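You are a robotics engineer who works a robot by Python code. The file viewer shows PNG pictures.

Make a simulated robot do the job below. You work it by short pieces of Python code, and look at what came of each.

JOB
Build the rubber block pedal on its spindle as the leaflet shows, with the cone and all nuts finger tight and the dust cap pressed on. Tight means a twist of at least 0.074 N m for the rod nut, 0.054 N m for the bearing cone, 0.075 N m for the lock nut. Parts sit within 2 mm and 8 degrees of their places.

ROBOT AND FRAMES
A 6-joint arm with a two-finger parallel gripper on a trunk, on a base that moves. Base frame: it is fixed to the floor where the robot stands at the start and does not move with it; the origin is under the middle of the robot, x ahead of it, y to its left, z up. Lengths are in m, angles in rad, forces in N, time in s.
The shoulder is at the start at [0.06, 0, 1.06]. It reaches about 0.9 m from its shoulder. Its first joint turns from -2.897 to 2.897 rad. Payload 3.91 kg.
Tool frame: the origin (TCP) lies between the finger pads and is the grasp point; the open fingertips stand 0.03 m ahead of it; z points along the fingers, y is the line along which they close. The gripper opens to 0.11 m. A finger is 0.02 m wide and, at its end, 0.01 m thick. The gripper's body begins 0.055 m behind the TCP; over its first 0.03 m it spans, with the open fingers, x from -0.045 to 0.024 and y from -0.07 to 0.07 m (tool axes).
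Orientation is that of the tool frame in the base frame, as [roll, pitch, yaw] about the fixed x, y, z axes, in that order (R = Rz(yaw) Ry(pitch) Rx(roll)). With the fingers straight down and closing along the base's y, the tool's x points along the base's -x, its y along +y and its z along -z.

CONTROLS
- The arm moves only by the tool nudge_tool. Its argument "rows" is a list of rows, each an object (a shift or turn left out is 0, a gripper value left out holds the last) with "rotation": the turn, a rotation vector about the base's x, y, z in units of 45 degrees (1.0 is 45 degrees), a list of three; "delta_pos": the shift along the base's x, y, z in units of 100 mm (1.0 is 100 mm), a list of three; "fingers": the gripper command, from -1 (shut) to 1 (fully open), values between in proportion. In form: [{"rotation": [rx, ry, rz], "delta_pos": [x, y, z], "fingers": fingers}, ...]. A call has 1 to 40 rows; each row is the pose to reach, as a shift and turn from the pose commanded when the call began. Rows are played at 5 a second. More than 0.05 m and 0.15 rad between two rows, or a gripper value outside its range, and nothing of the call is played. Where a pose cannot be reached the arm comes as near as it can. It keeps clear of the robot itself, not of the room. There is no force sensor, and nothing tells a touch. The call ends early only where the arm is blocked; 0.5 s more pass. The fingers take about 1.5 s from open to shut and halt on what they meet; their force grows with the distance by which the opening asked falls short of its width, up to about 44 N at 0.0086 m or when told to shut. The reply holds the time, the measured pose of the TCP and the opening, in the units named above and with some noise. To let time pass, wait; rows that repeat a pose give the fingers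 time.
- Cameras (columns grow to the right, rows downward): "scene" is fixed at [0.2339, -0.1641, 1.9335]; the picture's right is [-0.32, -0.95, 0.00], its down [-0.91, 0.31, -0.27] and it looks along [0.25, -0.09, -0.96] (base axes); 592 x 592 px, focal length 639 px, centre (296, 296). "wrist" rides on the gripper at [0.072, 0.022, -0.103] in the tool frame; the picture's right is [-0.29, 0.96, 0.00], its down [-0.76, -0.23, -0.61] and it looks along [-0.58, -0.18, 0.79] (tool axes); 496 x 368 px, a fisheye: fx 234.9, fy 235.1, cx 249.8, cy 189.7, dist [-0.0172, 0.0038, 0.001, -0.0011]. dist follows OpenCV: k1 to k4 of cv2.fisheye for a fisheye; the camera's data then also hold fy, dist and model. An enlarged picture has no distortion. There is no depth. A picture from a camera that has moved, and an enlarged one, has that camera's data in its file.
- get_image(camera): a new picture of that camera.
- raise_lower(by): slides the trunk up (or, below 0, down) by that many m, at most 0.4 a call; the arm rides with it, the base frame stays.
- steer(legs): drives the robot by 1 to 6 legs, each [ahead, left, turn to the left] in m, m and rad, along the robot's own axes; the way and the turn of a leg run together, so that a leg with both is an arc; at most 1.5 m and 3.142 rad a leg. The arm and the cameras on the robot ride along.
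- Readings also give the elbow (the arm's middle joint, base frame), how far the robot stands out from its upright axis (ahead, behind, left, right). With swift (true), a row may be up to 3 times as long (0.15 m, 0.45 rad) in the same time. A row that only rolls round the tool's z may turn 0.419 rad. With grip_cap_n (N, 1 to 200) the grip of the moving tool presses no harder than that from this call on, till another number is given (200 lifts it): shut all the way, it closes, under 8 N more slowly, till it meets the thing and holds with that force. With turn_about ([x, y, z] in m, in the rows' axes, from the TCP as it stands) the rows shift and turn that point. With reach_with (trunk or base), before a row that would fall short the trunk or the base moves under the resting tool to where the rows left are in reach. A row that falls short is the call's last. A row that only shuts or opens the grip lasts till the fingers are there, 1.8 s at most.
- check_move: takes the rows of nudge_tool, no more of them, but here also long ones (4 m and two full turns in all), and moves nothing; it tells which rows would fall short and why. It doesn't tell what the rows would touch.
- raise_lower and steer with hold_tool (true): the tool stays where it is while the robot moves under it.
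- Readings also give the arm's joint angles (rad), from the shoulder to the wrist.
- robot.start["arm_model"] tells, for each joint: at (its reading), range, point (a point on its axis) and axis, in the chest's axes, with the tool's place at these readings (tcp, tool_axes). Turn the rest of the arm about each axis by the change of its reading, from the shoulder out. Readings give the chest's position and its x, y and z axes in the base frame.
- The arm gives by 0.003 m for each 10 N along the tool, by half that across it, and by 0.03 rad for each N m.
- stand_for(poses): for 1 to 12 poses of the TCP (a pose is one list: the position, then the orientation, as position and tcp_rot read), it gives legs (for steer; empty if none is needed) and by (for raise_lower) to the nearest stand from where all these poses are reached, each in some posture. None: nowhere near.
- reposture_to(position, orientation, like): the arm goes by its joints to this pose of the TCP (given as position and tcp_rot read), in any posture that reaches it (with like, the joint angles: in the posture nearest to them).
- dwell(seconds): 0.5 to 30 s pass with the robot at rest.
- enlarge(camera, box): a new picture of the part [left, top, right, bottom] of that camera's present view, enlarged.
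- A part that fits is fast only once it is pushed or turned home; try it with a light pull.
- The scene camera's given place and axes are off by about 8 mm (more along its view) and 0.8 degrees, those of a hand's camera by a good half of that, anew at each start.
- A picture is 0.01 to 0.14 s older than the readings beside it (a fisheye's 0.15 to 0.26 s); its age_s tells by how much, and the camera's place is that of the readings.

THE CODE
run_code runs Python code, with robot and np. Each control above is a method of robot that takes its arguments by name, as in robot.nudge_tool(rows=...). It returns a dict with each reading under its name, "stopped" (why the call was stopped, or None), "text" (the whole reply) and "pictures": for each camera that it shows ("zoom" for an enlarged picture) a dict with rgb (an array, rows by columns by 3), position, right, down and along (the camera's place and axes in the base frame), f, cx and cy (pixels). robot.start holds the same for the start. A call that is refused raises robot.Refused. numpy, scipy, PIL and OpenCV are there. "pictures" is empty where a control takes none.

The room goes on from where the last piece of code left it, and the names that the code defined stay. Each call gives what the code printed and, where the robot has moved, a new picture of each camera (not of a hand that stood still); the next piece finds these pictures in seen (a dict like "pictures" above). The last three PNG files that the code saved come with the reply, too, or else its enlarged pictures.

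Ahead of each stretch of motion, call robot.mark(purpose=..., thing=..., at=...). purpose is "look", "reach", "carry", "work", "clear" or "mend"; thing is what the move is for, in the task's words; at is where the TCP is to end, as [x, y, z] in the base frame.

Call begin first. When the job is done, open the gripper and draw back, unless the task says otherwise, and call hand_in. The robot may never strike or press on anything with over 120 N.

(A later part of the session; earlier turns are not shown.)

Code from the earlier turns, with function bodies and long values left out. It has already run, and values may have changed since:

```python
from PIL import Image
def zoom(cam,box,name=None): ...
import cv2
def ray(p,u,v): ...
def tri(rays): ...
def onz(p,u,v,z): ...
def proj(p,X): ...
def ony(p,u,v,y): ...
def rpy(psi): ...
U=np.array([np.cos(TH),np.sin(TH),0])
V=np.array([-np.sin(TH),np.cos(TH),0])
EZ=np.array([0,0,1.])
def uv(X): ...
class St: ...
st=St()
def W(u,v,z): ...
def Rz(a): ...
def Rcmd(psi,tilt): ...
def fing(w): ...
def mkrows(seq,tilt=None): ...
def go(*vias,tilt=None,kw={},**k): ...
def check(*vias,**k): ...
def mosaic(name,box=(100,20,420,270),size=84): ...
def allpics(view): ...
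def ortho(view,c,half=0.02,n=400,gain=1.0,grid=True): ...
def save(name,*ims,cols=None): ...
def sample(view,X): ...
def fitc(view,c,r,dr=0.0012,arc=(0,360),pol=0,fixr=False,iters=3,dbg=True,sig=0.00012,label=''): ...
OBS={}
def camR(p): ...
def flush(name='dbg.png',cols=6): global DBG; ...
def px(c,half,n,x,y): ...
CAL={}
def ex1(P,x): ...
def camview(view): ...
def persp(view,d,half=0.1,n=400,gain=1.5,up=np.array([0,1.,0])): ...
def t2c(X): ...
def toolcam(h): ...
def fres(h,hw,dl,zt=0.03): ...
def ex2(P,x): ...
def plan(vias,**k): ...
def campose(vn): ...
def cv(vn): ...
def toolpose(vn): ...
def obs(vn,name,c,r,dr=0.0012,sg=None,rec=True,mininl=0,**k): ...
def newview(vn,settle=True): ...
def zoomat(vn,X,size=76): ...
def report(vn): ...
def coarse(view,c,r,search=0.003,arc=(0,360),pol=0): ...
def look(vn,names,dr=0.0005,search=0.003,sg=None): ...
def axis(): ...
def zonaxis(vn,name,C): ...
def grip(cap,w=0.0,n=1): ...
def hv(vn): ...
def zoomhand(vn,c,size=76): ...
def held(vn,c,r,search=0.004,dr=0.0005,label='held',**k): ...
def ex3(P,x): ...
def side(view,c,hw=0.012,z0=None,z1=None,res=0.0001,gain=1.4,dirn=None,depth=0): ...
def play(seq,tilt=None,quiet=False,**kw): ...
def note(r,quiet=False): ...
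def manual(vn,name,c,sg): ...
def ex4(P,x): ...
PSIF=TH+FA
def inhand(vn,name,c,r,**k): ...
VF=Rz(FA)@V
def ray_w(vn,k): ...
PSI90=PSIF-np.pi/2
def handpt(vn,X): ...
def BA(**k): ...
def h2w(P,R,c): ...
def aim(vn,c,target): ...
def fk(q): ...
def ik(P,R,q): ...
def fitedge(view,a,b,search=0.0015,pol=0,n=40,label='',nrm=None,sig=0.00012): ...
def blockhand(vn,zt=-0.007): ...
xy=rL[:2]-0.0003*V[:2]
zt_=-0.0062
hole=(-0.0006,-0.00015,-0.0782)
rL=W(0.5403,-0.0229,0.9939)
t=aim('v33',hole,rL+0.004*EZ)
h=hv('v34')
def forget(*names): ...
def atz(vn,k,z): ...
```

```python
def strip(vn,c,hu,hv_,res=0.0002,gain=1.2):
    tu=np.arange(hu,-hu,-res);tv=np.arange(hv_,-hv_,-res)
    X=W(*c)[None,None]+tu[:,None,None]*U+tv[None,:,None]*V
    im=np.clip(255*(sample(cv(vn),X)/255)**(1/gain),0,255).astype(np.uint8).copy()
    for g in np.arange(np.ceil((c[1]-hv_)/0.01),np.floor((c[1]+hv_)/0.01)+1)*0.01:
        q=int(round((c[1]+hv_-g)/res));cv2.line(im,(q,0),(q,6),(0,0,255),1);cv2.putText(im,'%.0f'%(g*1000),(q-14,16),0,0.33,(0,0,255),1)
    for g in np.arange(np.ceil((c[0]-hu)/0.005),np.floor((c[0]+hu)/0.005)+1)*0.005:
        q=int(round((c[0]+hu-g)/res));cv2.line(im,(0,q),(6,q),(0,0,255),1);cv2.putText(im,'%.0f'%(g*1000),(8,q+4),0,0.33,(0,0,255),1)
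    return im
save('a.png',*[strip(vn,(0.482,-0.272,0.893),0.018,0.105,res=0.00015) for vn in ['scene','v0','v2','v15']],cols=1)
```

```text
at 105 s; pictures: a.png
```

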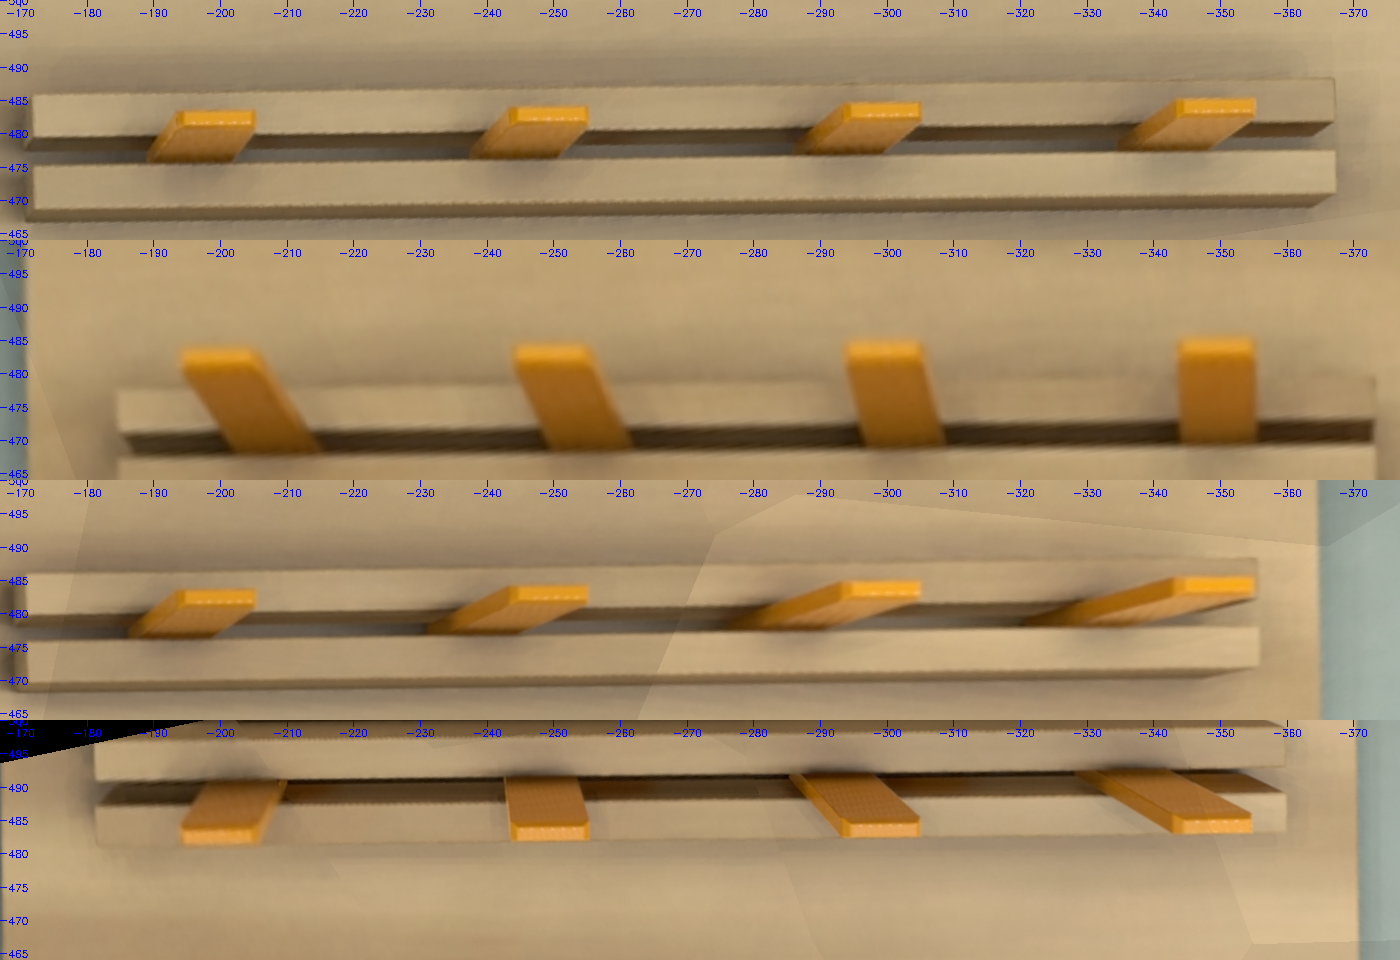

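```python
REF=[W(0.4824,-0.1995,0.893),W(0.4830,-0.2493,0.893),W(0.4836,-0.2993,0.893),W(0.4842,-0.3493,0.893)]
def fetch_ref(i,vn,lift=1.055):
    p=REF[i];robot.mark(purpose='reach',thing='reflector',at=[float(p[0]),float(p[1]),0.914])
    top=st.P.copy();top[2]=lift
    go((top,None,None),(np.r_[p[:2],lift-0.01],PSIF+0.12*(st.psi-PSIF),0.026),(np.r_[p[:2],0.96],PSIF,None),(np.r_[p[:2],0.914],None,None),rad=[0.015,0.05,0.02])
    newview(vn);zoomhand(vn,(0,0,-0.022));zoomhand(vn,(0,0,-0.04))
    hp=handpt(vn,p);print('expected in hand',hp*1000)
    save('a.png',ortho(hv(vn),(0,0,hp[2]),0.02,600,gain=1.2))
fetch_ref(0,'v36',1.06)
```

```text
t 109.0 cmd uvz [ 0.4824 -0.1995  0.914 ] psi-TH 0.7 err mm [ 1.3 -0.5  0.1] rot mrad [-3.6 -0.  -0.6] w 0.0257 q7 -0.504 trunk 0.09
t 109.5 cmd uvz [ 0.4824 -0.1995  0.914 ] psi-TH 0.7 err mm [ 1.2 -0.6  0.3] rot mrad [-3.6 -0.  -0.6] w 0.0257 q7 -0.504 trunk 0.09
expected in hand [ -0.6338   1.5518 -21.3471]
at 110 s; pictures: scene, wrist, a.png
```

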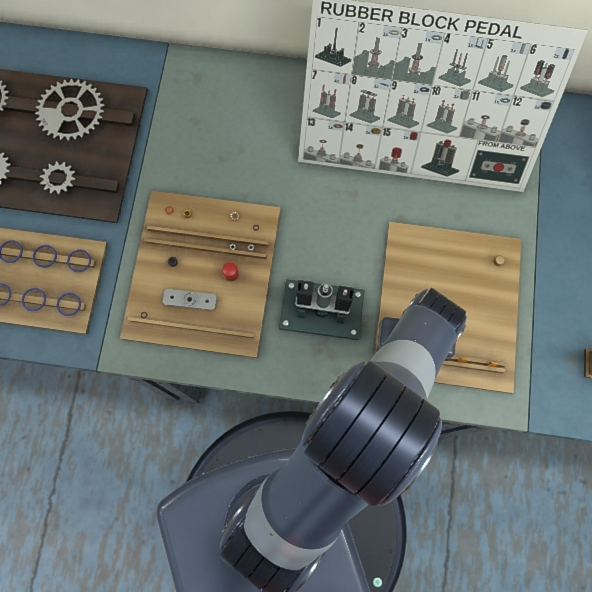

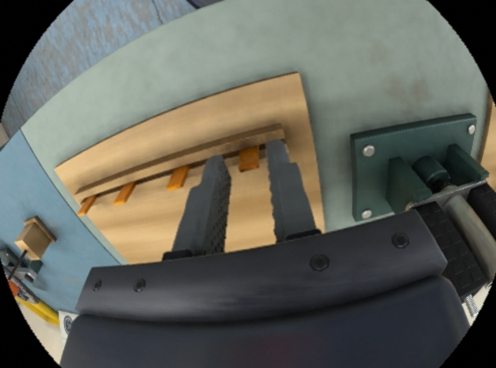

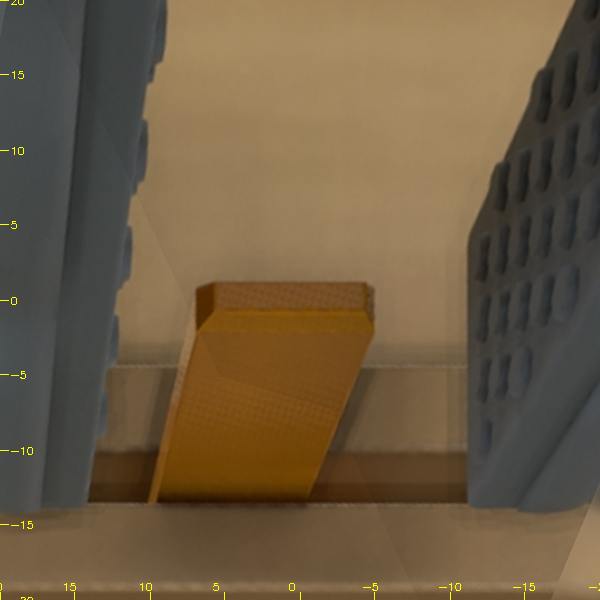

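```python
def refhand(vn,zt=-0.0213,show=True):
    h=hv(vn)
    a,b=fitedge(h,(0.001,-0.004,zt),(0.001,0.002,zt),search=0.003,pol=1,label='top far edge' if show else '')
    return (a+b)/2
r=go((st.P+0.001*VF,None,None),vmax=0.003,ramp=1)
r=grip(10)
newview('v37');zoomhand('v37',(0,0,-0.022));look('v37',['bNR','bFR','bNL'],dr=0.0003);DBG=[];BA();report('v37')
zt_=handpt('v37',REF[0])[2];print(zt_);refhand('v37',zt_)
im0=ortho(hv('v37'),(0,0,zt_),0.012,400,gain=1.2)
SL=W(0.5412,-0.0226+0.0098,0.9806)
robot.mark(purpose='carry',thing='reflector',at=[float(SL[0]),float(SL[1]),1.012])
r=go((st.P+0.08*EZ,None,None),(np.r_[SL[:2]-0.10*V[:2]-0.035*U[:2],1.085],PSI90+0.5,None),(np.r_[SL[:2],1.083],PSI90,None),(np.r_[SL[:2],0.9806+0.057+0.008],None,None),rad=[0.04,0.04,0.015],vmax=0.04)
newview('v38');look('v38',['bFL','bFR','bNL','bNR','tip'],dr=0.0003);look('v38',['rL'],dr=0.0002)
zoomhand('v38',(0,0,-0.022));zoomhand('v38',(0,0,-0.058))
BA();off=report('v38');flush();refhand('v38',zt_)
save('a.png',im0,ortho(hv('v38'),(0,0,zt_),0.012,400,gain=1.2),ortho(hv('v38'),(0,0,zt_-0.0356),0.012,400,gain=1.5))
save('b.png',ortho(cv('v38'),uv(SL),0.018,600,gain=2.2))
```

```text
t 109.9 cmd uvz [ 0.4824 -0.1985  0.914 ] psi-TH 0.7 err mm [ 1.3 -0.7  0.7] rot mrad [-3.6 -0.  -0.6] w 0.0257 q7 -0.501 trunk 0.09
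t 111.6 cmd uvz [ 0.4824 -0.1985  0.914 ] psi-TH 0.7 err mm [ 1.  -0.8  0.8] rot mrad [-3.6  2.  -0.6] w 0.0112 q7 -0.503 trunk 0.09
t 112.1 cmd uvz [ 0.4824 -0.1985  0.914 ] psi-TH 0.7 err mm [ 1.  -0.8  0.8] rot mrad [-3.6  2.  -0.6] w 0.0112 q7 -0.503 trunk 0.09
v37 bNR [ 509.53 -112.41  864.25] D 8.27 inl 0.87 
v37 bFR [ 578.04 -111.56  864.26] D 8.43 inl 0.72 
v37 bNL [508.4    7.25 864.22] D 8.33 inl 0.58 SKIP
v37 true [ 482.88 -199.82  914.2 ] true-cmd [ 0.49 -1.32  0.2 ] true-read [-0.5  -0.48 -0.6 ] rot-cmd [-2.3  0.1  0.8]
-0.02120237280883144
top far edge mid [ -1.44  -1.   -21.2 ] turn 0.04 deg inl 0.85
t 115.9 cmd uvz [ 0.5412 -0.0128  1.0456] psi-TH -89.3 err mm [ 1.6  1.5 -0.1] rot mrad [-2.   1.6 -1.8] w 0.0112 q7 1.62 trunk 0.09
t 116.4 cmd uvz [ 0.5412 -0.0128  1.0456] psi-TH -89.3 err mm [1.6 1.4 0.3] rot mrad [-2.   1.6 -1.8] w 0.0112 q7 1.618 trunk 0.09
v38 bFL [573.69   5.67 864.43] D 7.77 inl 0.83 
v38 bFR [ 575.07 -112.53  864.41] D 7.85 inl 1.00 
v38 bNL [505.62   4.76 864.36] D 7.89 inl 0.89 
v38 bNR [ 507.   -113.25  864.4 ] D 7.98 inl 0.54 SKIP
v38 tip [ 537.96  -50.89 1006.94] D 5.99 inl 0.37 SKIP
v38 rL [540.1  -23.45 993.84] D 4.00 inl 0.46 SKIP
v38 true [ 541.48  -12.32 1045.5 ] true-cmd [ 0.28  0.48 -0.1 ] true-read [-1.37 -0.88 -0.4 ] rot-cmd [-5.   1.1 -2.5]
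top far edge mid [  0.34  -1.   -21.2 ] turn -0.68 deg inl 0.62
at 116 s; pictures: scene, wrist, dbg.png, a.png, b.png
```

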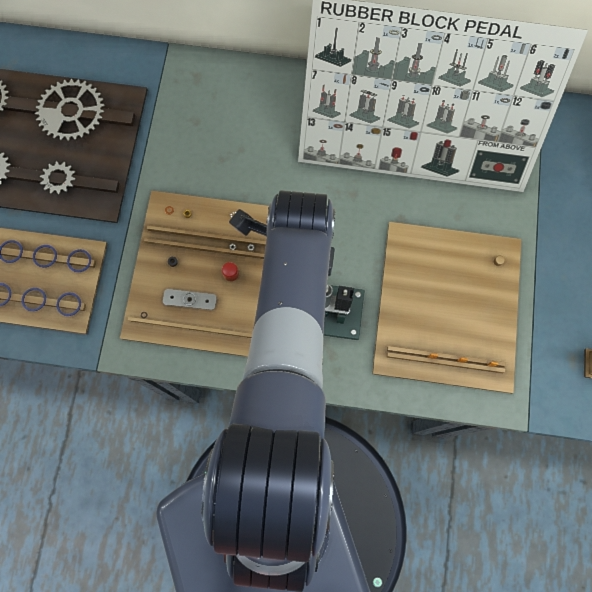

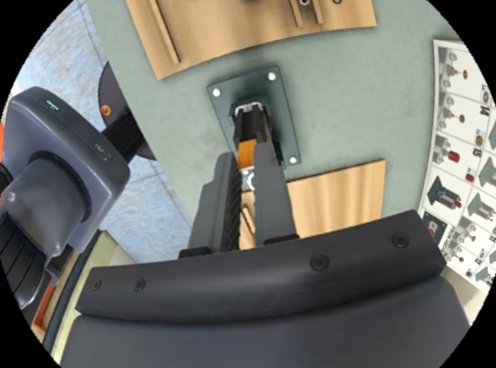

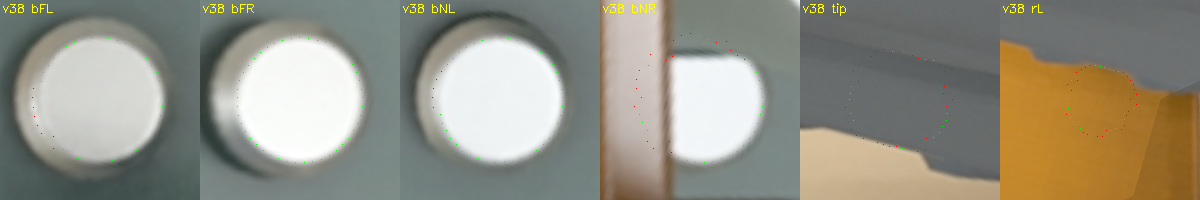

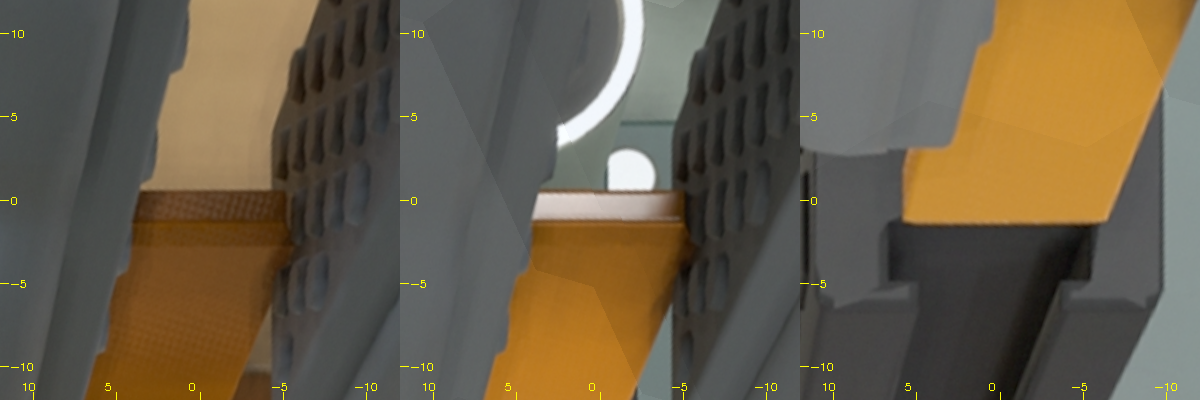

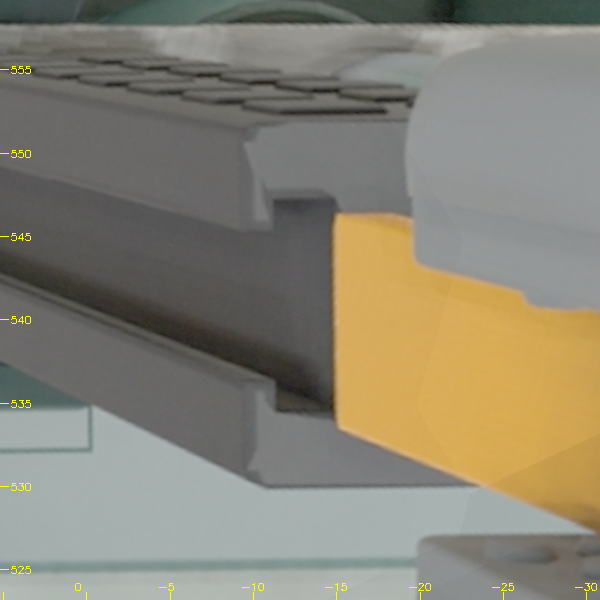

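```python
rb=(-0.00045,-0.0001,-0.0568)
t=aim('v38',rb,W(0.5409,-0.0131,0.9806+0.003))
r=go((t,None,None),(t-0.025*EZ,None,None),vmax=0.005,rad=0.002,ramp=2)
newview('v39');look('v39',['bFL','bFR','bNL'],dr=0.0003);DBG=[]
zoomhand('v39',(0,0,-0.022));zoomhand('v39',(0,0,-0.058))
BA();off=report('v39')
save('a.png',ortho(hv('v39'),(0,0,zt_),0.012,400,gain=1.2),ortho(hv('v39'),(0,0,zt_-0.0356),0.012,400,gain=1.5))
Image.fromarray(zoom('wrist',[205,95,295,185])['rgb']).save('b.png')
```

```text
t 118.3 cmd uvz [ 0.5408 -0.0137  1.0155] psi-TH -89.3 err mm [ 1.   1.5 -0.4] rot mrad [-2.   1.6 -1.8] w 0.0112 q7 1.616 trunk 0.09
t 118.8 cmd uvz [ 0.5408 -0.0137  1.0155] psi-TH -89.3 err mm [ 1.   1.5 -0.3] rot mrad [-2.   1.6 -1.8] w 0.0112 q7 1.616 trunk 0.09
v39 bFL [574.14   5.75 864.44] D 7.73 inl 0.84 
v39 bFR [ 575.53 -112.36  864.42] D 7.84 inl 1.00 
v39 bNL [506.06   4.98 864.38] D 7.86 inl 0.90 
v39 true [ 540.82  -13.51 1015.81] true-cmd [0.04 0.23 0.31] true-read [-0.95 -1.31  0.61] rot-cmd [-4.2  0.8 -2.4]
at 119 s; pictures: scene, wrist, a.png, b.png
```

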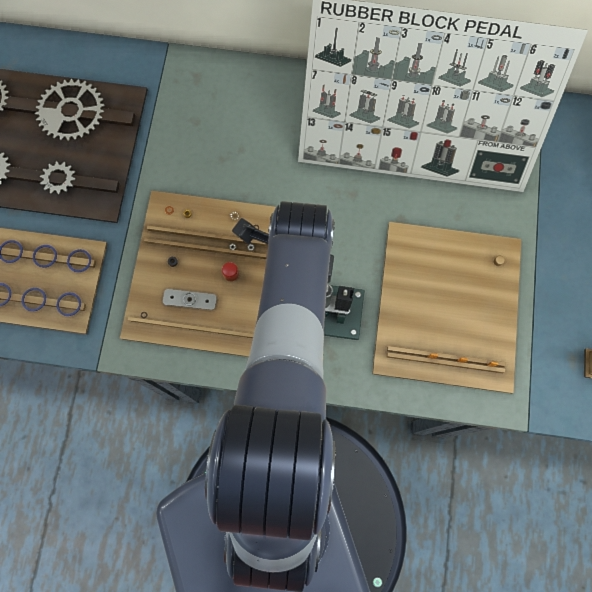

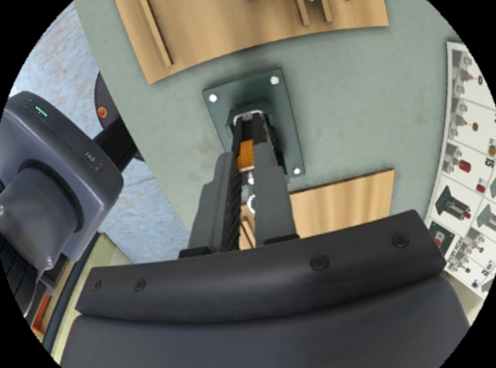

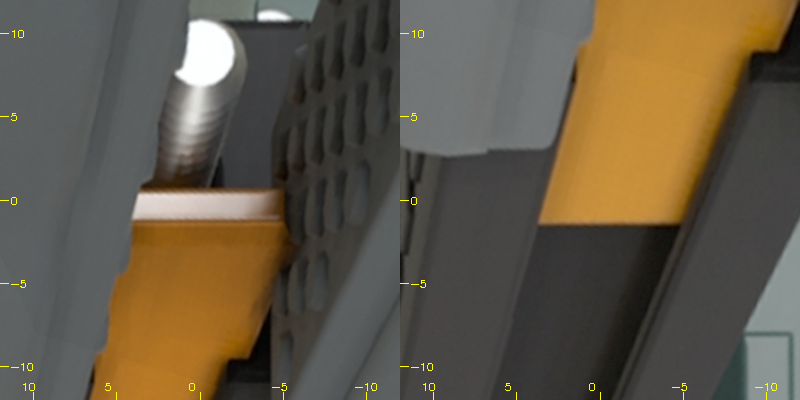

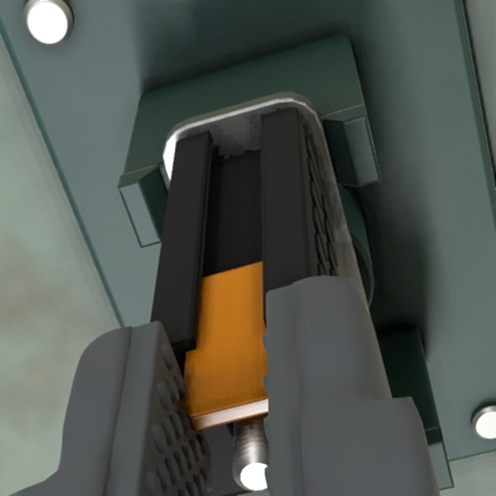

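```python
robot.mark(purpose='clear',thing='reflector',at=[float(x) for x in st.P])
r=play([(st.P.copy(),st.psi,0.026)])
newview('v40');look('v40',['bFL','bFR','bNL','tip'],dr=0.0003);look('v40',['rL'],dr=0.0002);DBG=[]
zoomhand('v40',(0,0,-0.07));BA();report('v40')
save('a.png',side(cv('v40'),(0.5409,-0.0116),z0=0.9,z1=0.99,res=0.00015,dirn=-VF))
Image.fromarray(zoom('wrist',[205,95,295,185])['rgb']).save('b.png')
```

```text
t 119.4 cmd uvz [ 0.5408 -0.0137  1.0155] psi-TH -89.3 err mm [ 0.4 -0.6 -0.2] rot mrad [-2.   1.6 -1.8] w 0.0261 q7 1.614 trunk 0.09
t 119.9 cmd uvz [ 0.5408 -0.0137  1.0155] psi-TH -89.3 err mm [ 0.3 -0.5 -0.2] rot mrad [-2.   1.6 -1.8] w 0.0261 q7 1.614 trunk 0.09
v40 bFL [573.74   4.89 864.44] D 7.75 inl 0.90 
v40 bFR [ 575.55 -111.7   864.42] D 8.30 inl 0.42 SKIP
v40 bNL [505.54   4.13 864.38] D 7.88 inl 0.89 
v40 tip [ 540.13  -55.17 1006.96] D 6.02 inl 1.00 
v40 rL [540.16 -23.84 993.84] D 4.00 inl 1.00 
v40 true [ 540.3   -14.34 1015.48] true-cmd [-0.49 -0.6  -0.02] true-read [-0.81 -0.12  0.18] rot-cmd [-4.5  1.4 -1.9]
at 120 s; pictures: scene, wrist, a.png, b.png
```

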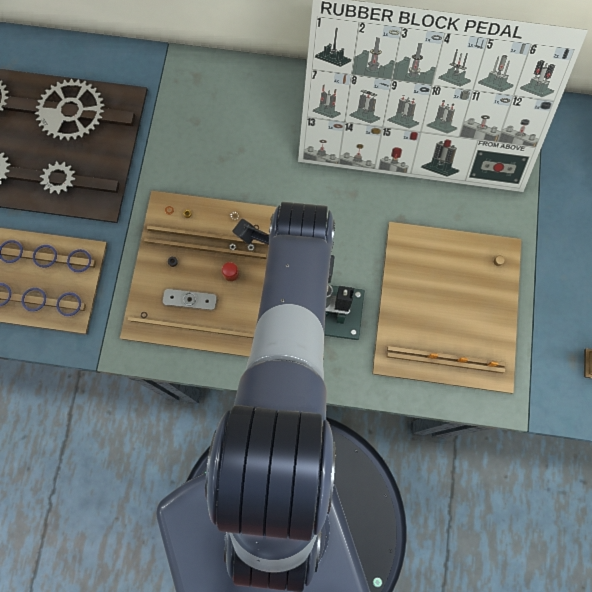

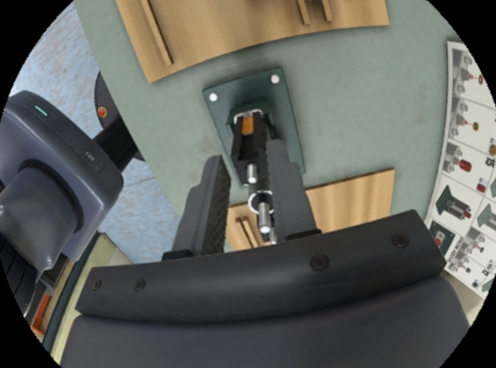

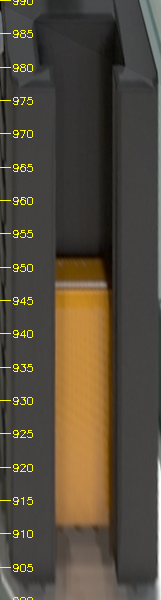

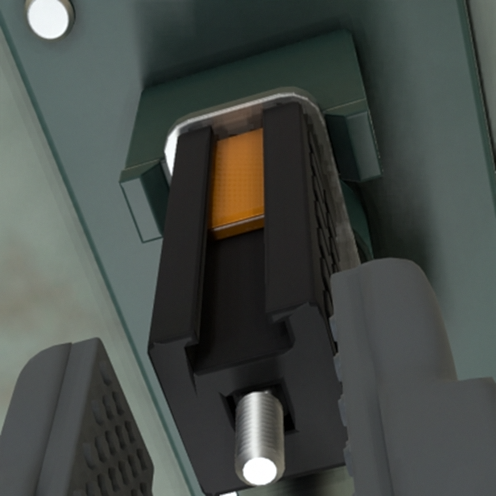

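```python
REF=[p+0.0007*V for p in REF]
fetch_ref(1,'v41',1.062)
```

```text
t 123.7 cmd uvz [ 0.483  -0.2486  0.914 ] psi-TH 0.7 err mm [1.1 0.5 0.3] rot mrad [-0.6 -0.  -2.6] w 0.0261 q7 -0.618 trunk 0.09
t 124.2 cmd uvz [ 0.483  -0.2486  0.914 ] psi-TH 0.7 err mm [0.9 0.7 0.7] rot mrad [-0.6 -0.  -2.6] w 0.0261 q7 -0.616 trunk 0.09
expected in hand [  0.0355  -0.1054 -21.6716]
at 124 s; pictures: scene, wrist, a.png
```

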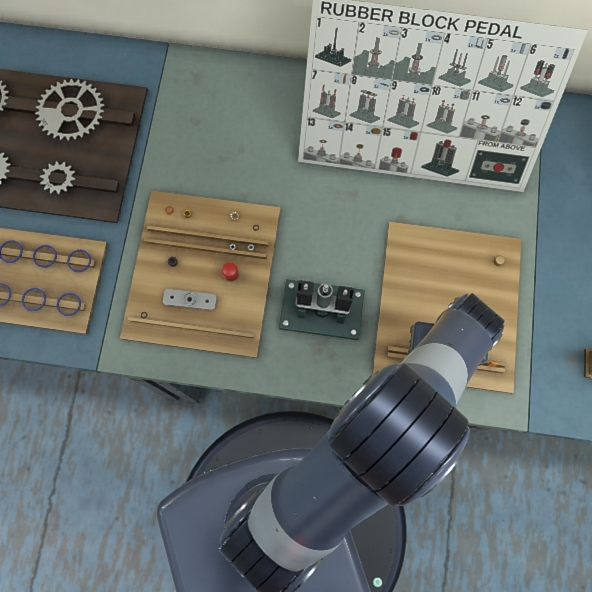

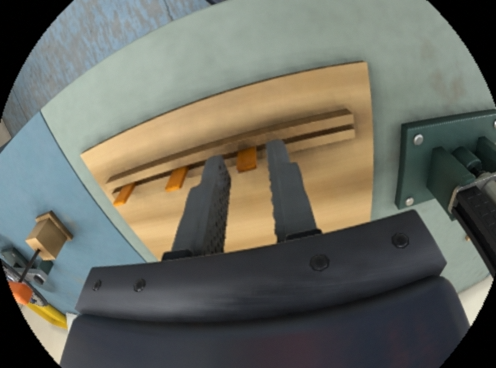

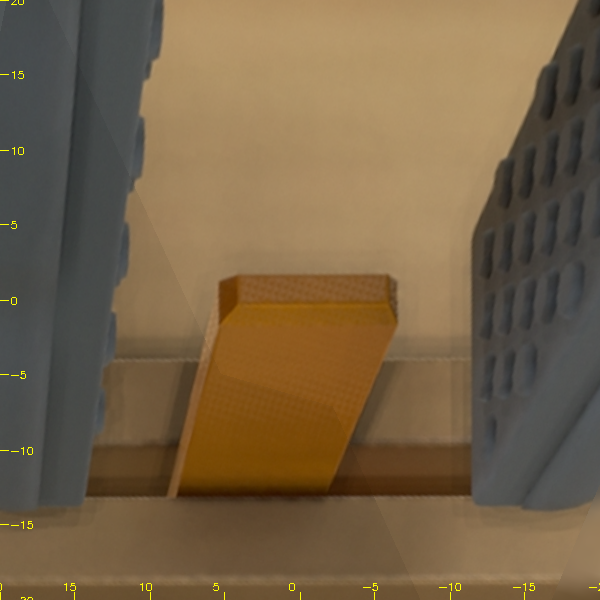

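```python
def carry_ref(vn,SL,psi,zt_,via):
    grip(10)
    robot.mark(purpose='carry',thing='reflector',at=[float(SL[0]),float(SL[1]),1.012])
    go((st.P+0.08*EZ,None,None),(np.r_[SL[:2]+via[:2],1.085],psi+0.3*(PSIF-psi),None),(np.r_[SL[:2],1.083],psi,None),(np.r_[SL[:2],0.9806+0.057+0.009],None,None),rad=[0.04,0.04,0.015],vmax=0.04)
    newview(vn);look(vn,['bFL','bFR','bNL','bNR'],dr=0.0003)
    zoomhand(vn,(0,0,-0.022));zoomhand(vn,(0,0,-0.058))
    BA();report(vn);flush()
    h=hv(vn)
    a,b=fitedge(h,(-0.001,-0.004,zt_-0.0356),(-0.001,0.003,zt_-0.0356),search=0.0025,pol=1,label='bottom edge')
    save('a.png',ortho(h,(0,0,zt_),0.012,400,gain=1.2),ortho(h,(0,0,zt_-0.0356),0.012,400,gain=1.5))
    save('b.png',ortho(cv(vn),uv(SL),0.015,600,gain=2.2))
    return (a+b)/2+[0.0009,0.0004,0]
SL=W(0.5409,-0.0131,0.9806)
rb=carry_ref('v42',SL,PSI90,-0.0213,-0.10*V-0.035*U);print(rb)
```

```text
t 125.6 cmd uvz [ 0.483  -0.2486  0.914 ] psi-TH 0.7 err mm [1.1 0.9 0.6] rot mrad [ 1.6  1.  -2.6] w 0.011 q7 -0.616 trunk 0.09
t 129.5 cmd uvz [ 0.5409 -0.0131  1.0466] psi-TH -89.3 err mm [0.  0.1 0.4] rot mrad [2.  3.6 2.2] w 0.011 q7 1.606 trunk 0.09
t 130.0 cmd uvz [ 0.5409 -0.0131  1.0466] psi-TH -89.3 err mm [0.2 0.1 0.6] rot mrad [2.  1.6 2.2] w 0.011 q7 1.604 trunk 0.09
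v42 bFL [574.37   5.11 864.48] D 7.75 inl 0.84 
v42 bFR [ 575.83 -113.02  864.46] D 7.85 inl 1.00 
v42 bNL [506.41   4.21 864.42] D 7.87 inl 0.90 
v42 bNR [ 507.79 -113.76  864.45] D 7.94 inl 0.47 SKIP
v42 true [ 540.23  -14.16 1046.27] true-cmd [-0.67 -1.06 -0.33] true-read [-0.83 -1.15 -0.93] rot-cmd [-0.   0.2  2.8]
bottom edge mid [ -0.7  -0.5 -56.9] turn 0.19 deg inl 0.50
[ 0.0002 -0.0001 -0.0569]
at 130 s; pictures: scene, wrist, dbg.png, a.png, b.png
```

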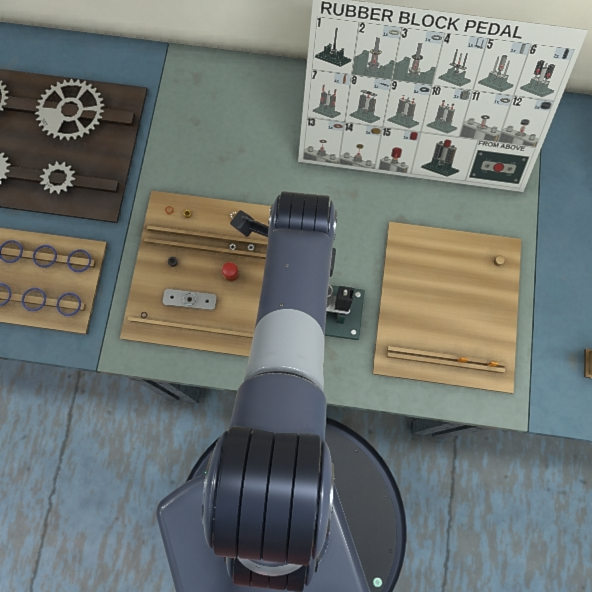

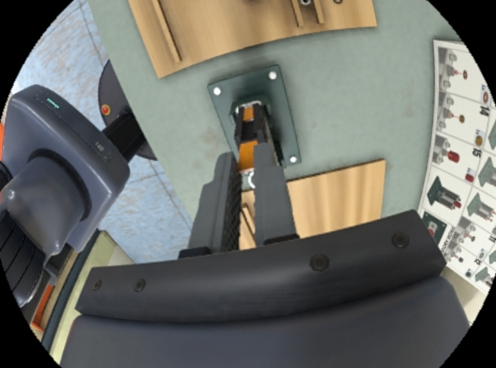

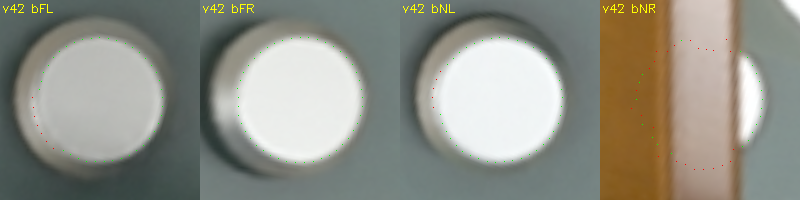

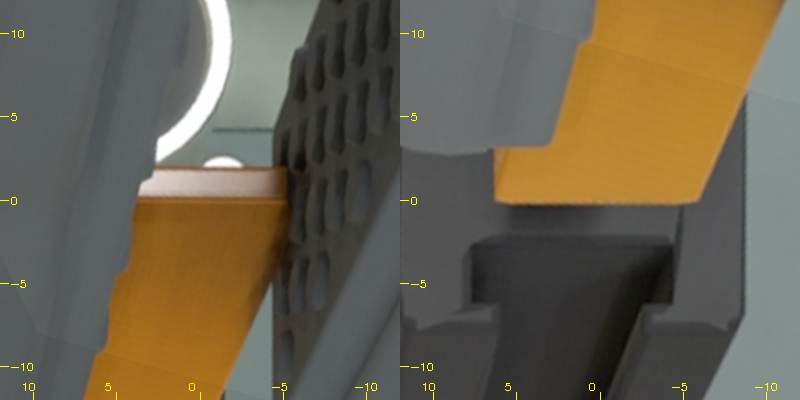

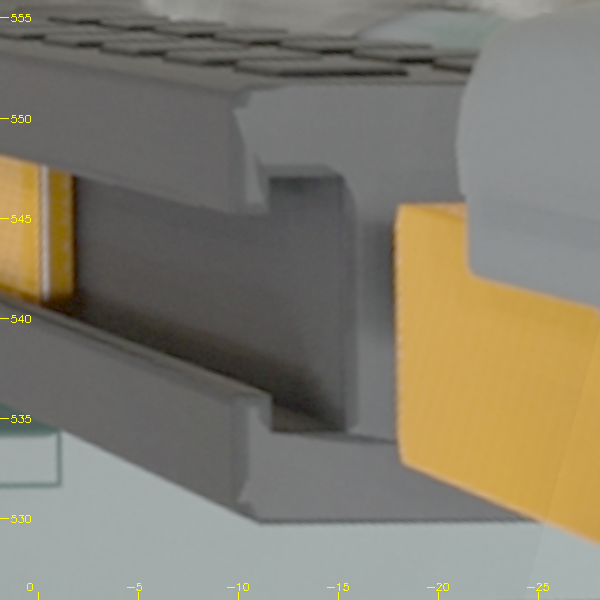

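```python
def insert_ref(vn,vn2,rb,tgt,zt_=-0.0213):
    t=aim(vn,rb,tgt+0.003*EZ)
    go((t,None,None),(t-0.025*EZ,None,None),vmax=0.005,rad=0.002,ramp=2)
    newview(vn2);zoomhand(vn2,(0,0,-0.022));zoomhand(vn2,(0,0,-0.058))
    save('a.png',ortho(hv(vn2),(0,0,zt_),0.012,400,gain=1.2),ortho(hv(vn2),(0,0,zt_-0.0356),0.012,400,gain=1.5))
    Image.fromarray(zoom('wrist',[205,95,295,185])['rgb']).save('b.png')
insert_ref('v42','v43',(0.00065,0.0003,-0.0569),W(0.54075,-0.01345,0.9806))
```

```text
t 131.9 cmd uvz [ 0.5411 -0.0117  1.0158] psi-TH -89.3 err mm [ 0.9 -1.   1.1] rot mrad [2.  1.6 2.2] w 0.011 q7 1.607 trunk 0.09
t 132.4 cmd uvz [ 0.5411 -0.0117  1.0158] psi-TH -89.3 err mm [ 1.2 -0.9  1.1] rot mrad [2.  1.6 2.2] w 0.011 q7 1.607 trunk 0.09
at 132 s; pictures: scene, wrist, a.png, b.png
```

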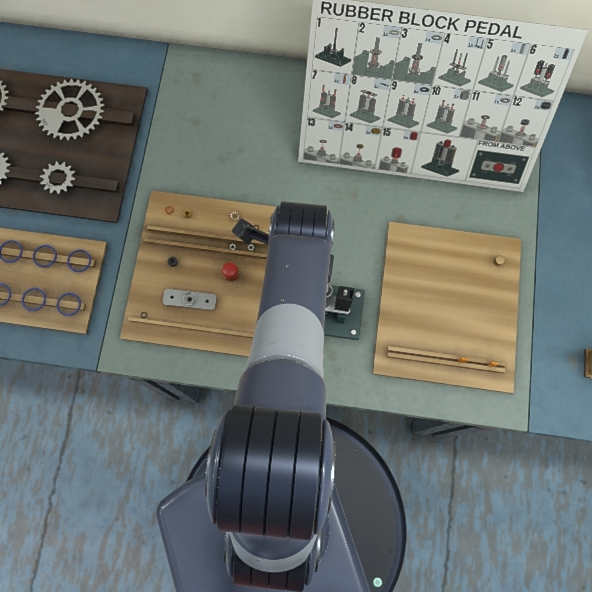

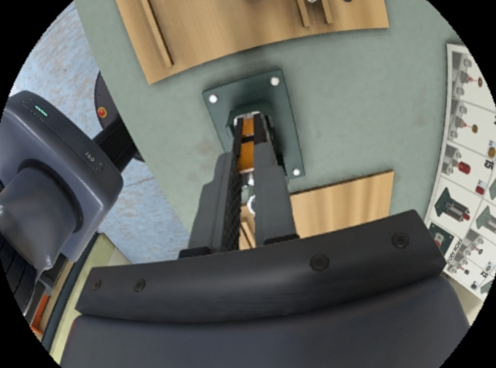

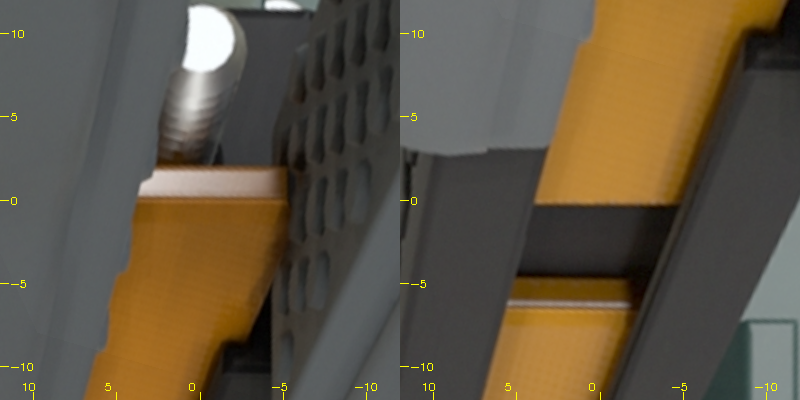

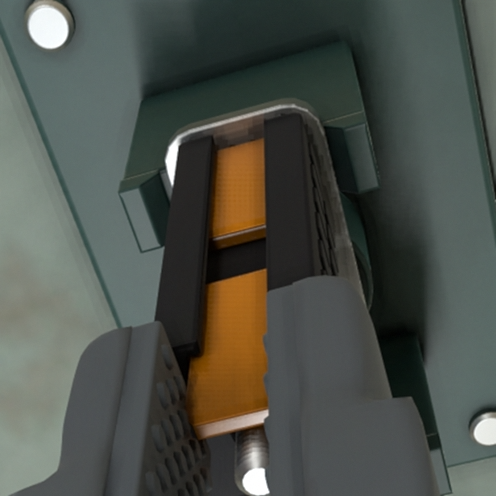

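```python
robot.mark(purpose='clear',thing='reflector',at=[float(x) for x in st.P])
r=play([(st.P.copy(),st.psi,0.026)])
newview('v44');look('v44',['bFL','bFR','bNL','tip'],dr=0.0003);look('v44',['rL'],dr=0.0002);DBG=[]
zoomhand('v44',(0,0,-0.07));BA();report('v44')
Image.fromarray(zoom('wrist',[205,100,295,190])['rgb']).save('b.png')
REF=[p-0.0006*V for p in REF]
fetch_ref(2,'v45',1.062)
```

```text
t 133.2 cmd uvz [ 0.5411 -0.0117  1.0158] psi-TH -89.3 err mm [ 1.1  0.2 -0.9] rot mrad [2.  1.6 2.2] w 0.026 q7 1.609 trunk 0.09
t 133.7 cmd uvz [ 0.5411 -0.0117  1.0158] psi-TH -89.3 err mm [ 1.1  0.2 -0.9] rot mrad [2.  1.6 2.2] w 0.026 q7 1.609 trunk 0.09
v44 bFL [572.47   5.07 864.48] D 7.72 inl 0.84 
v44 bFR [ 573.17 -112.09  864.46] D 7.91 inl 0.47 SKIP
v44 bNL [504.57   4.29 864.42] D 7.86 inl 0.90 
v44 tip [ 539.55  -54.15 1007.03] D 5.94 inl 1.00 
v44 rL [539.28 -25.24 991.07] D 4.00 inl 1.00 
v44 true [ 541.21  -12.84 1015.13] true-cmd [ 0.08 -1.1  -0.7 ] true-read [-1.01 -1.31  0.23] rot-cmd [-0.2  0.6  2.9]
t 137.7 cmd uvz [ 0.4836 -0.2992  0.914 ] psi-TH 0.7 err mm [ 1.3  0.2 -2.3] rot mrad [ 2.6  4.  -3.6] w 0.026 q7 -0.721 trunk 0.09
t 138.2 cmd uvz [ 0.4836 -0.2992  0.914 ] psi-TH 0.7 err mm [ 1.4  0.1 -2. ] rot mrad [ 2.6  4.  -3.6] w 0.026 q7 -0.721 trunk 0.09
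expected in hand [ -0.5563   1.0183 -20.2246]
at 138 s; pictures: scene, wrist, b.png, a.png
```

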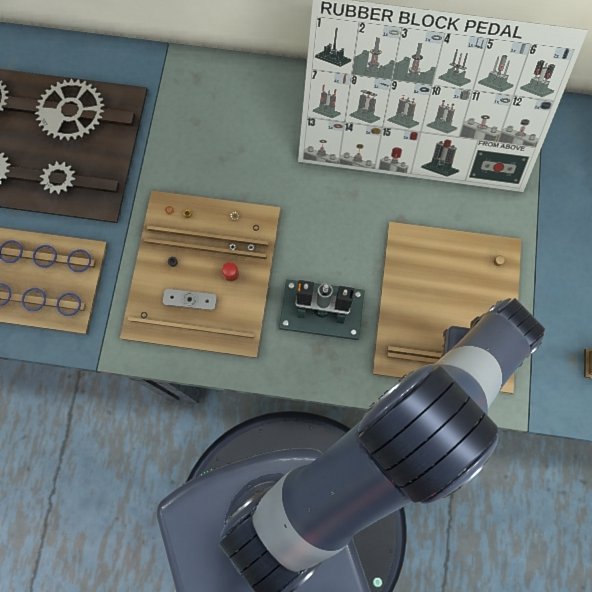

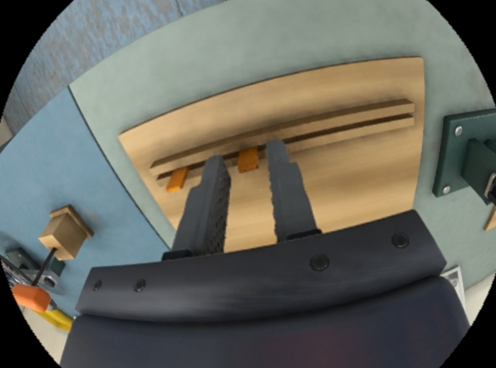

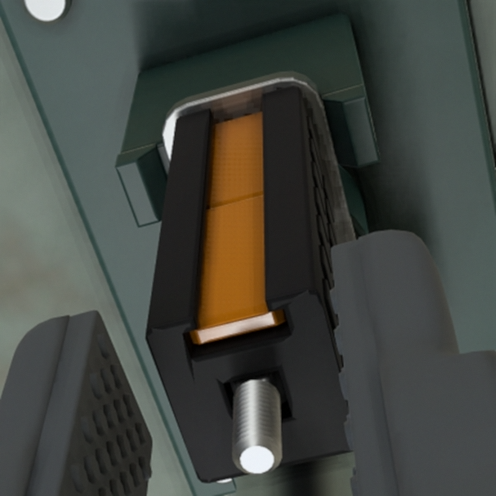

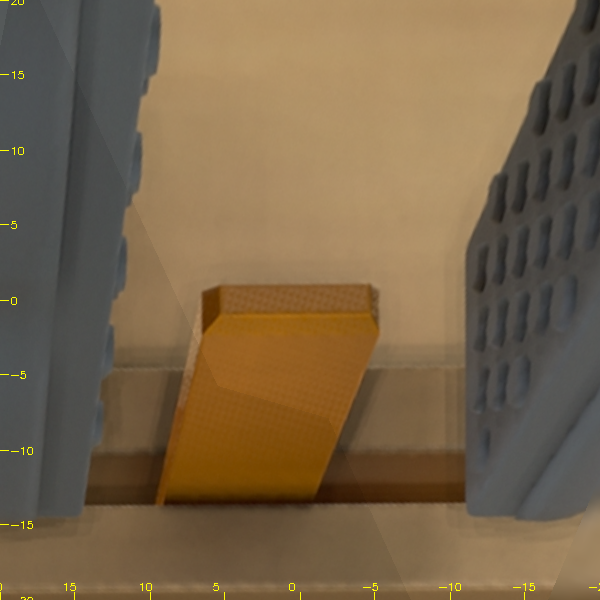

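```python
_ex4=ex4
def ex4(P,x):
    return np.r_[_ex4(P,x),[(P[k][2]-P['tip'][2]+0.0130)/0.0003 for k in P if k[:2] in('rL','rR')]]
PSI270=PSIF+np.pi/2
SR=W(0.5413,-0.0943,0.9806)
rb=carry_ref('v46',SR,PSI270,-0.0204,-0.07*V-0.02*U);print(rb)
look('v46',['tip'],dr=0.0003);DBG=[]
print(CAL['h']*1000)
```

```text
t 139.7 cmd uvz [ 0.4836 -0.2992  0.914 ] psi-TH 0.7 err mm [ 1.5 -0.  -2.4] rot mrad [-1.6  6.  -4.6] w 0.0113 q7 -0.714 trunk 0.09
t 143.6 cmd uvz [ 0.5413 -0.0943  1.0466] psi-TH 90.7 err mm [0.2 0.4 1.2] rot mrad [-2.   2.6  1.8] w 0.0112 q7 -1.747 trunk 0.09
t 144.1 cmd uvz [ 0.5413 -0.0943  1.0466] psi-TH 90.7 err mm [0.6 0.6 0.8] rot mrad [-2.   2.6  1.8] w 0.0112 q7 -1.747 trunk 0.09
v46 bFL [573.83   8.12 864.51] D 7.40 inl 0.52 SKIP
v46 bFR [ 574.97 -110.74  864.49] D 8.03 inl 0.94 
v46 bNL [505.61   7.09 864.45] D 7.88 inl 0.82 
v46 bNR [ 506.94 -111.52  864.49] D 7.99 inl 0.94 
v46 true [ 541.21  -94.1  1047.04] true-cmd [-0.09  0.2   0.44] true-read [-0.69 -0.37 -0.36] rot-cmd [-0.2 -0.1  0.7]
bottom edge mid [ -2.02  -0.5  -56.  ] turn -0.53 deg inl 0.93
[-0.0011 -0.0001 -0.056 ]
v46 tip [ 544.01  -56.6  1007.1 ] D 6.13 inl 0.40 SKIP
[ 1.0307 -3.2152  7.6829  2.4105  0.8196 -7.1731]
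at 144 s; pictures: scene, wrist, dbg.png, a.png, b.png
```

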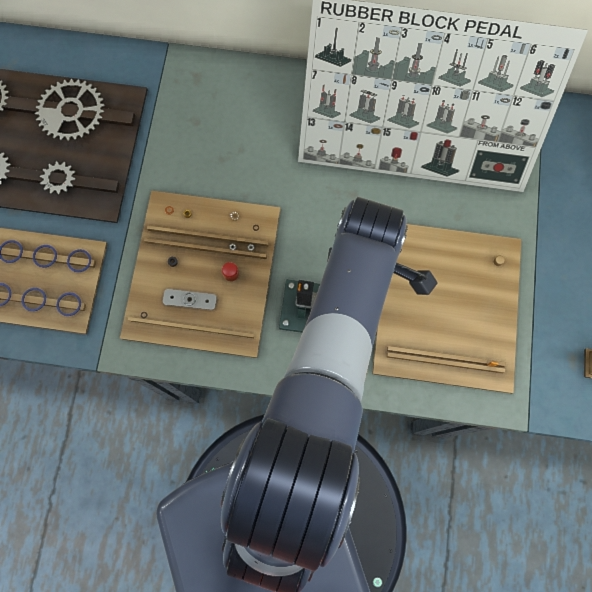

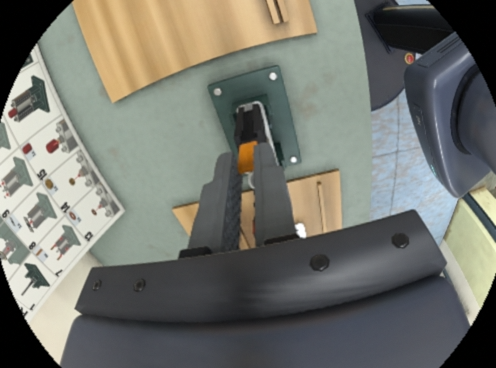

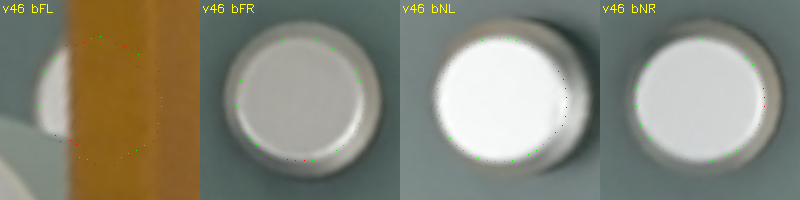

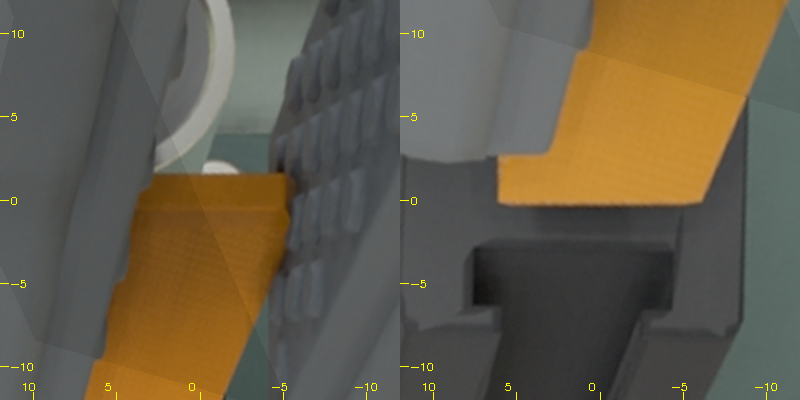

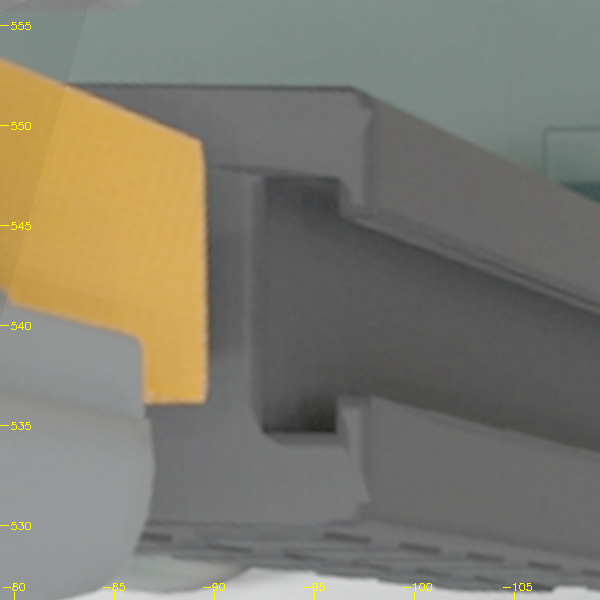

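```python
insert_ref('v46','v47',(0.0006,0.0001,-0.056),W(0.54105,-0.09425,0.9806),zt_=-0.0204)
```

```text
t 146.2 cmd uvz [ 0.5412 -0.095   1.0142] psi-TH 90.7 err mm [-0.3 -0.8  0.4] rot mrad [-2.   2.6  1.8] w 0.0112 q7 -1.751 trunk 0.09
t 146.7 cmd uvz [ 0.5412 -0.095   1.0142] psi-TH 90.7 err mm [-0.2 -0.8  0.6] rot mrad [-2.   2.6  1.8] w 0.0112 q7 -1.749 trunk 0.09
at 147 s; pictures: scene, wrist, a.png, b.png
```

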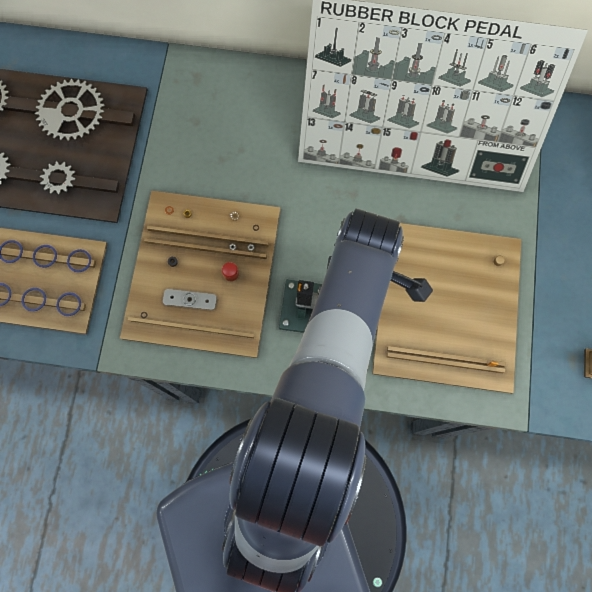

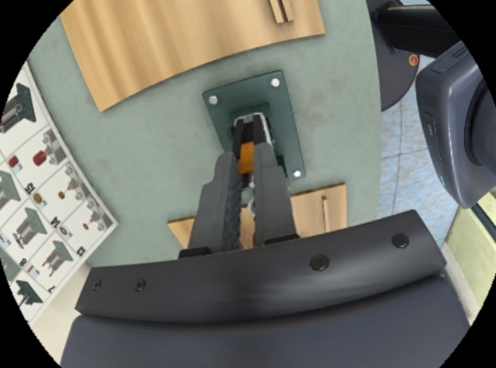

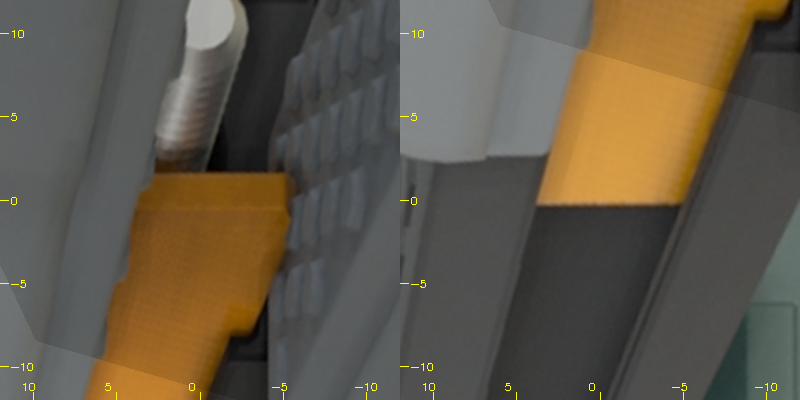

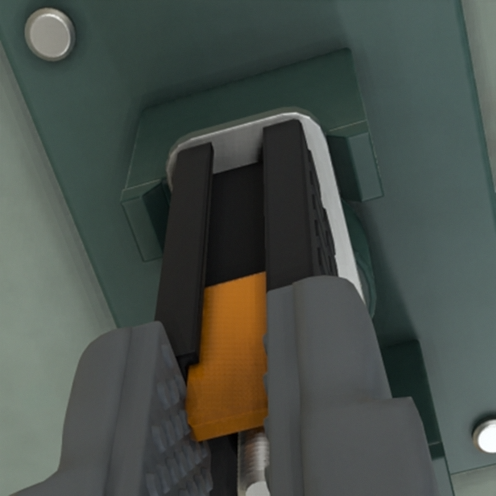

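```python
robot.mark(purpose='clear',thing='reflector',at=[float(x) for x in st.P])
r=play([(st.P.copy(),st.psi,0.026)])
newview('v48');look('v48',['bFL','bFR','bNL','bNR','tip'],dr=0.0003);look('v48',['rR'],dr=0.0002);DBG=[]
zoomhand('v48',(0,0,-0.07));BA();report('v48')
Image.fromarray(zoom('wrist',[205,100,295,190])['rgb']).save('b.png')
fetch_ref(3,'v49',1.05)
```

```text
t 147.3 cmd uvz [ 0.5412 -0.095   1.0142] psi-TH 90.7 err mm [-0.6 -1.3  0.8] rot mrad [-2.   2.6  1.8] w 0.0262 q7 -1.751 trunk 0.09
t 147.8 cmd uvz [ 0.5412 -0.095   1.0142] psi-TH 90.7 err mm [-0.6 -1.3  0.9] rot mrad [-2.   2.6  1.8] w 0.0262 q7 -1.751 trunk 0.09
v48 bFL [573.37   5.77 864.57] D 7.35 inl 0.37 SKIP
v48 bFR [ 574.78 -112.49  864.53] D 8.05 inl 0.93 
v48 bNL [506.43   4.68 864.53] D 8.05 inl 0.46 SKIP
v48 bNR [ 506.88 -113.22  864.54] D 8.00 inl 0.94 
v48 tip [ 540.67  -53.91 1007.1 ] D 5.95 inl 1.00 
v48 rR [540.46 -85.18 994.19] D 4.00 inl 0.96 
v48 true [ 540.43  -95.93 1014.08] true-cmd [-0.82 -0.9  -0.08] true-read [-0.23  0.44 -1.02] rot-cmd [0.  0.9 0.8]
t 151.8 cmd uvz [ 0.4842 -0.3492  0.914 ] psi-TH 0.7 err mm [ 1.2 -1.  -0.2] rot mrad [-0.4  1.  -2.6] w 0.0262 q7 -0.806 trunk 0.09
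t 152.3 cmd uvz [ 0.4842 -0.3492  0.914 ] psi-TH 0.7 err mm [ 1.2 -1.1  0.1] rot mrad [-0.4  1.  -2.6] w 0.0262 q7 -0.806 trunk 0.09
expected in hand [  0.5345   1.5007 -20.7745]
at 152 s; pictures: scene, wrist, b.png, a.png
```

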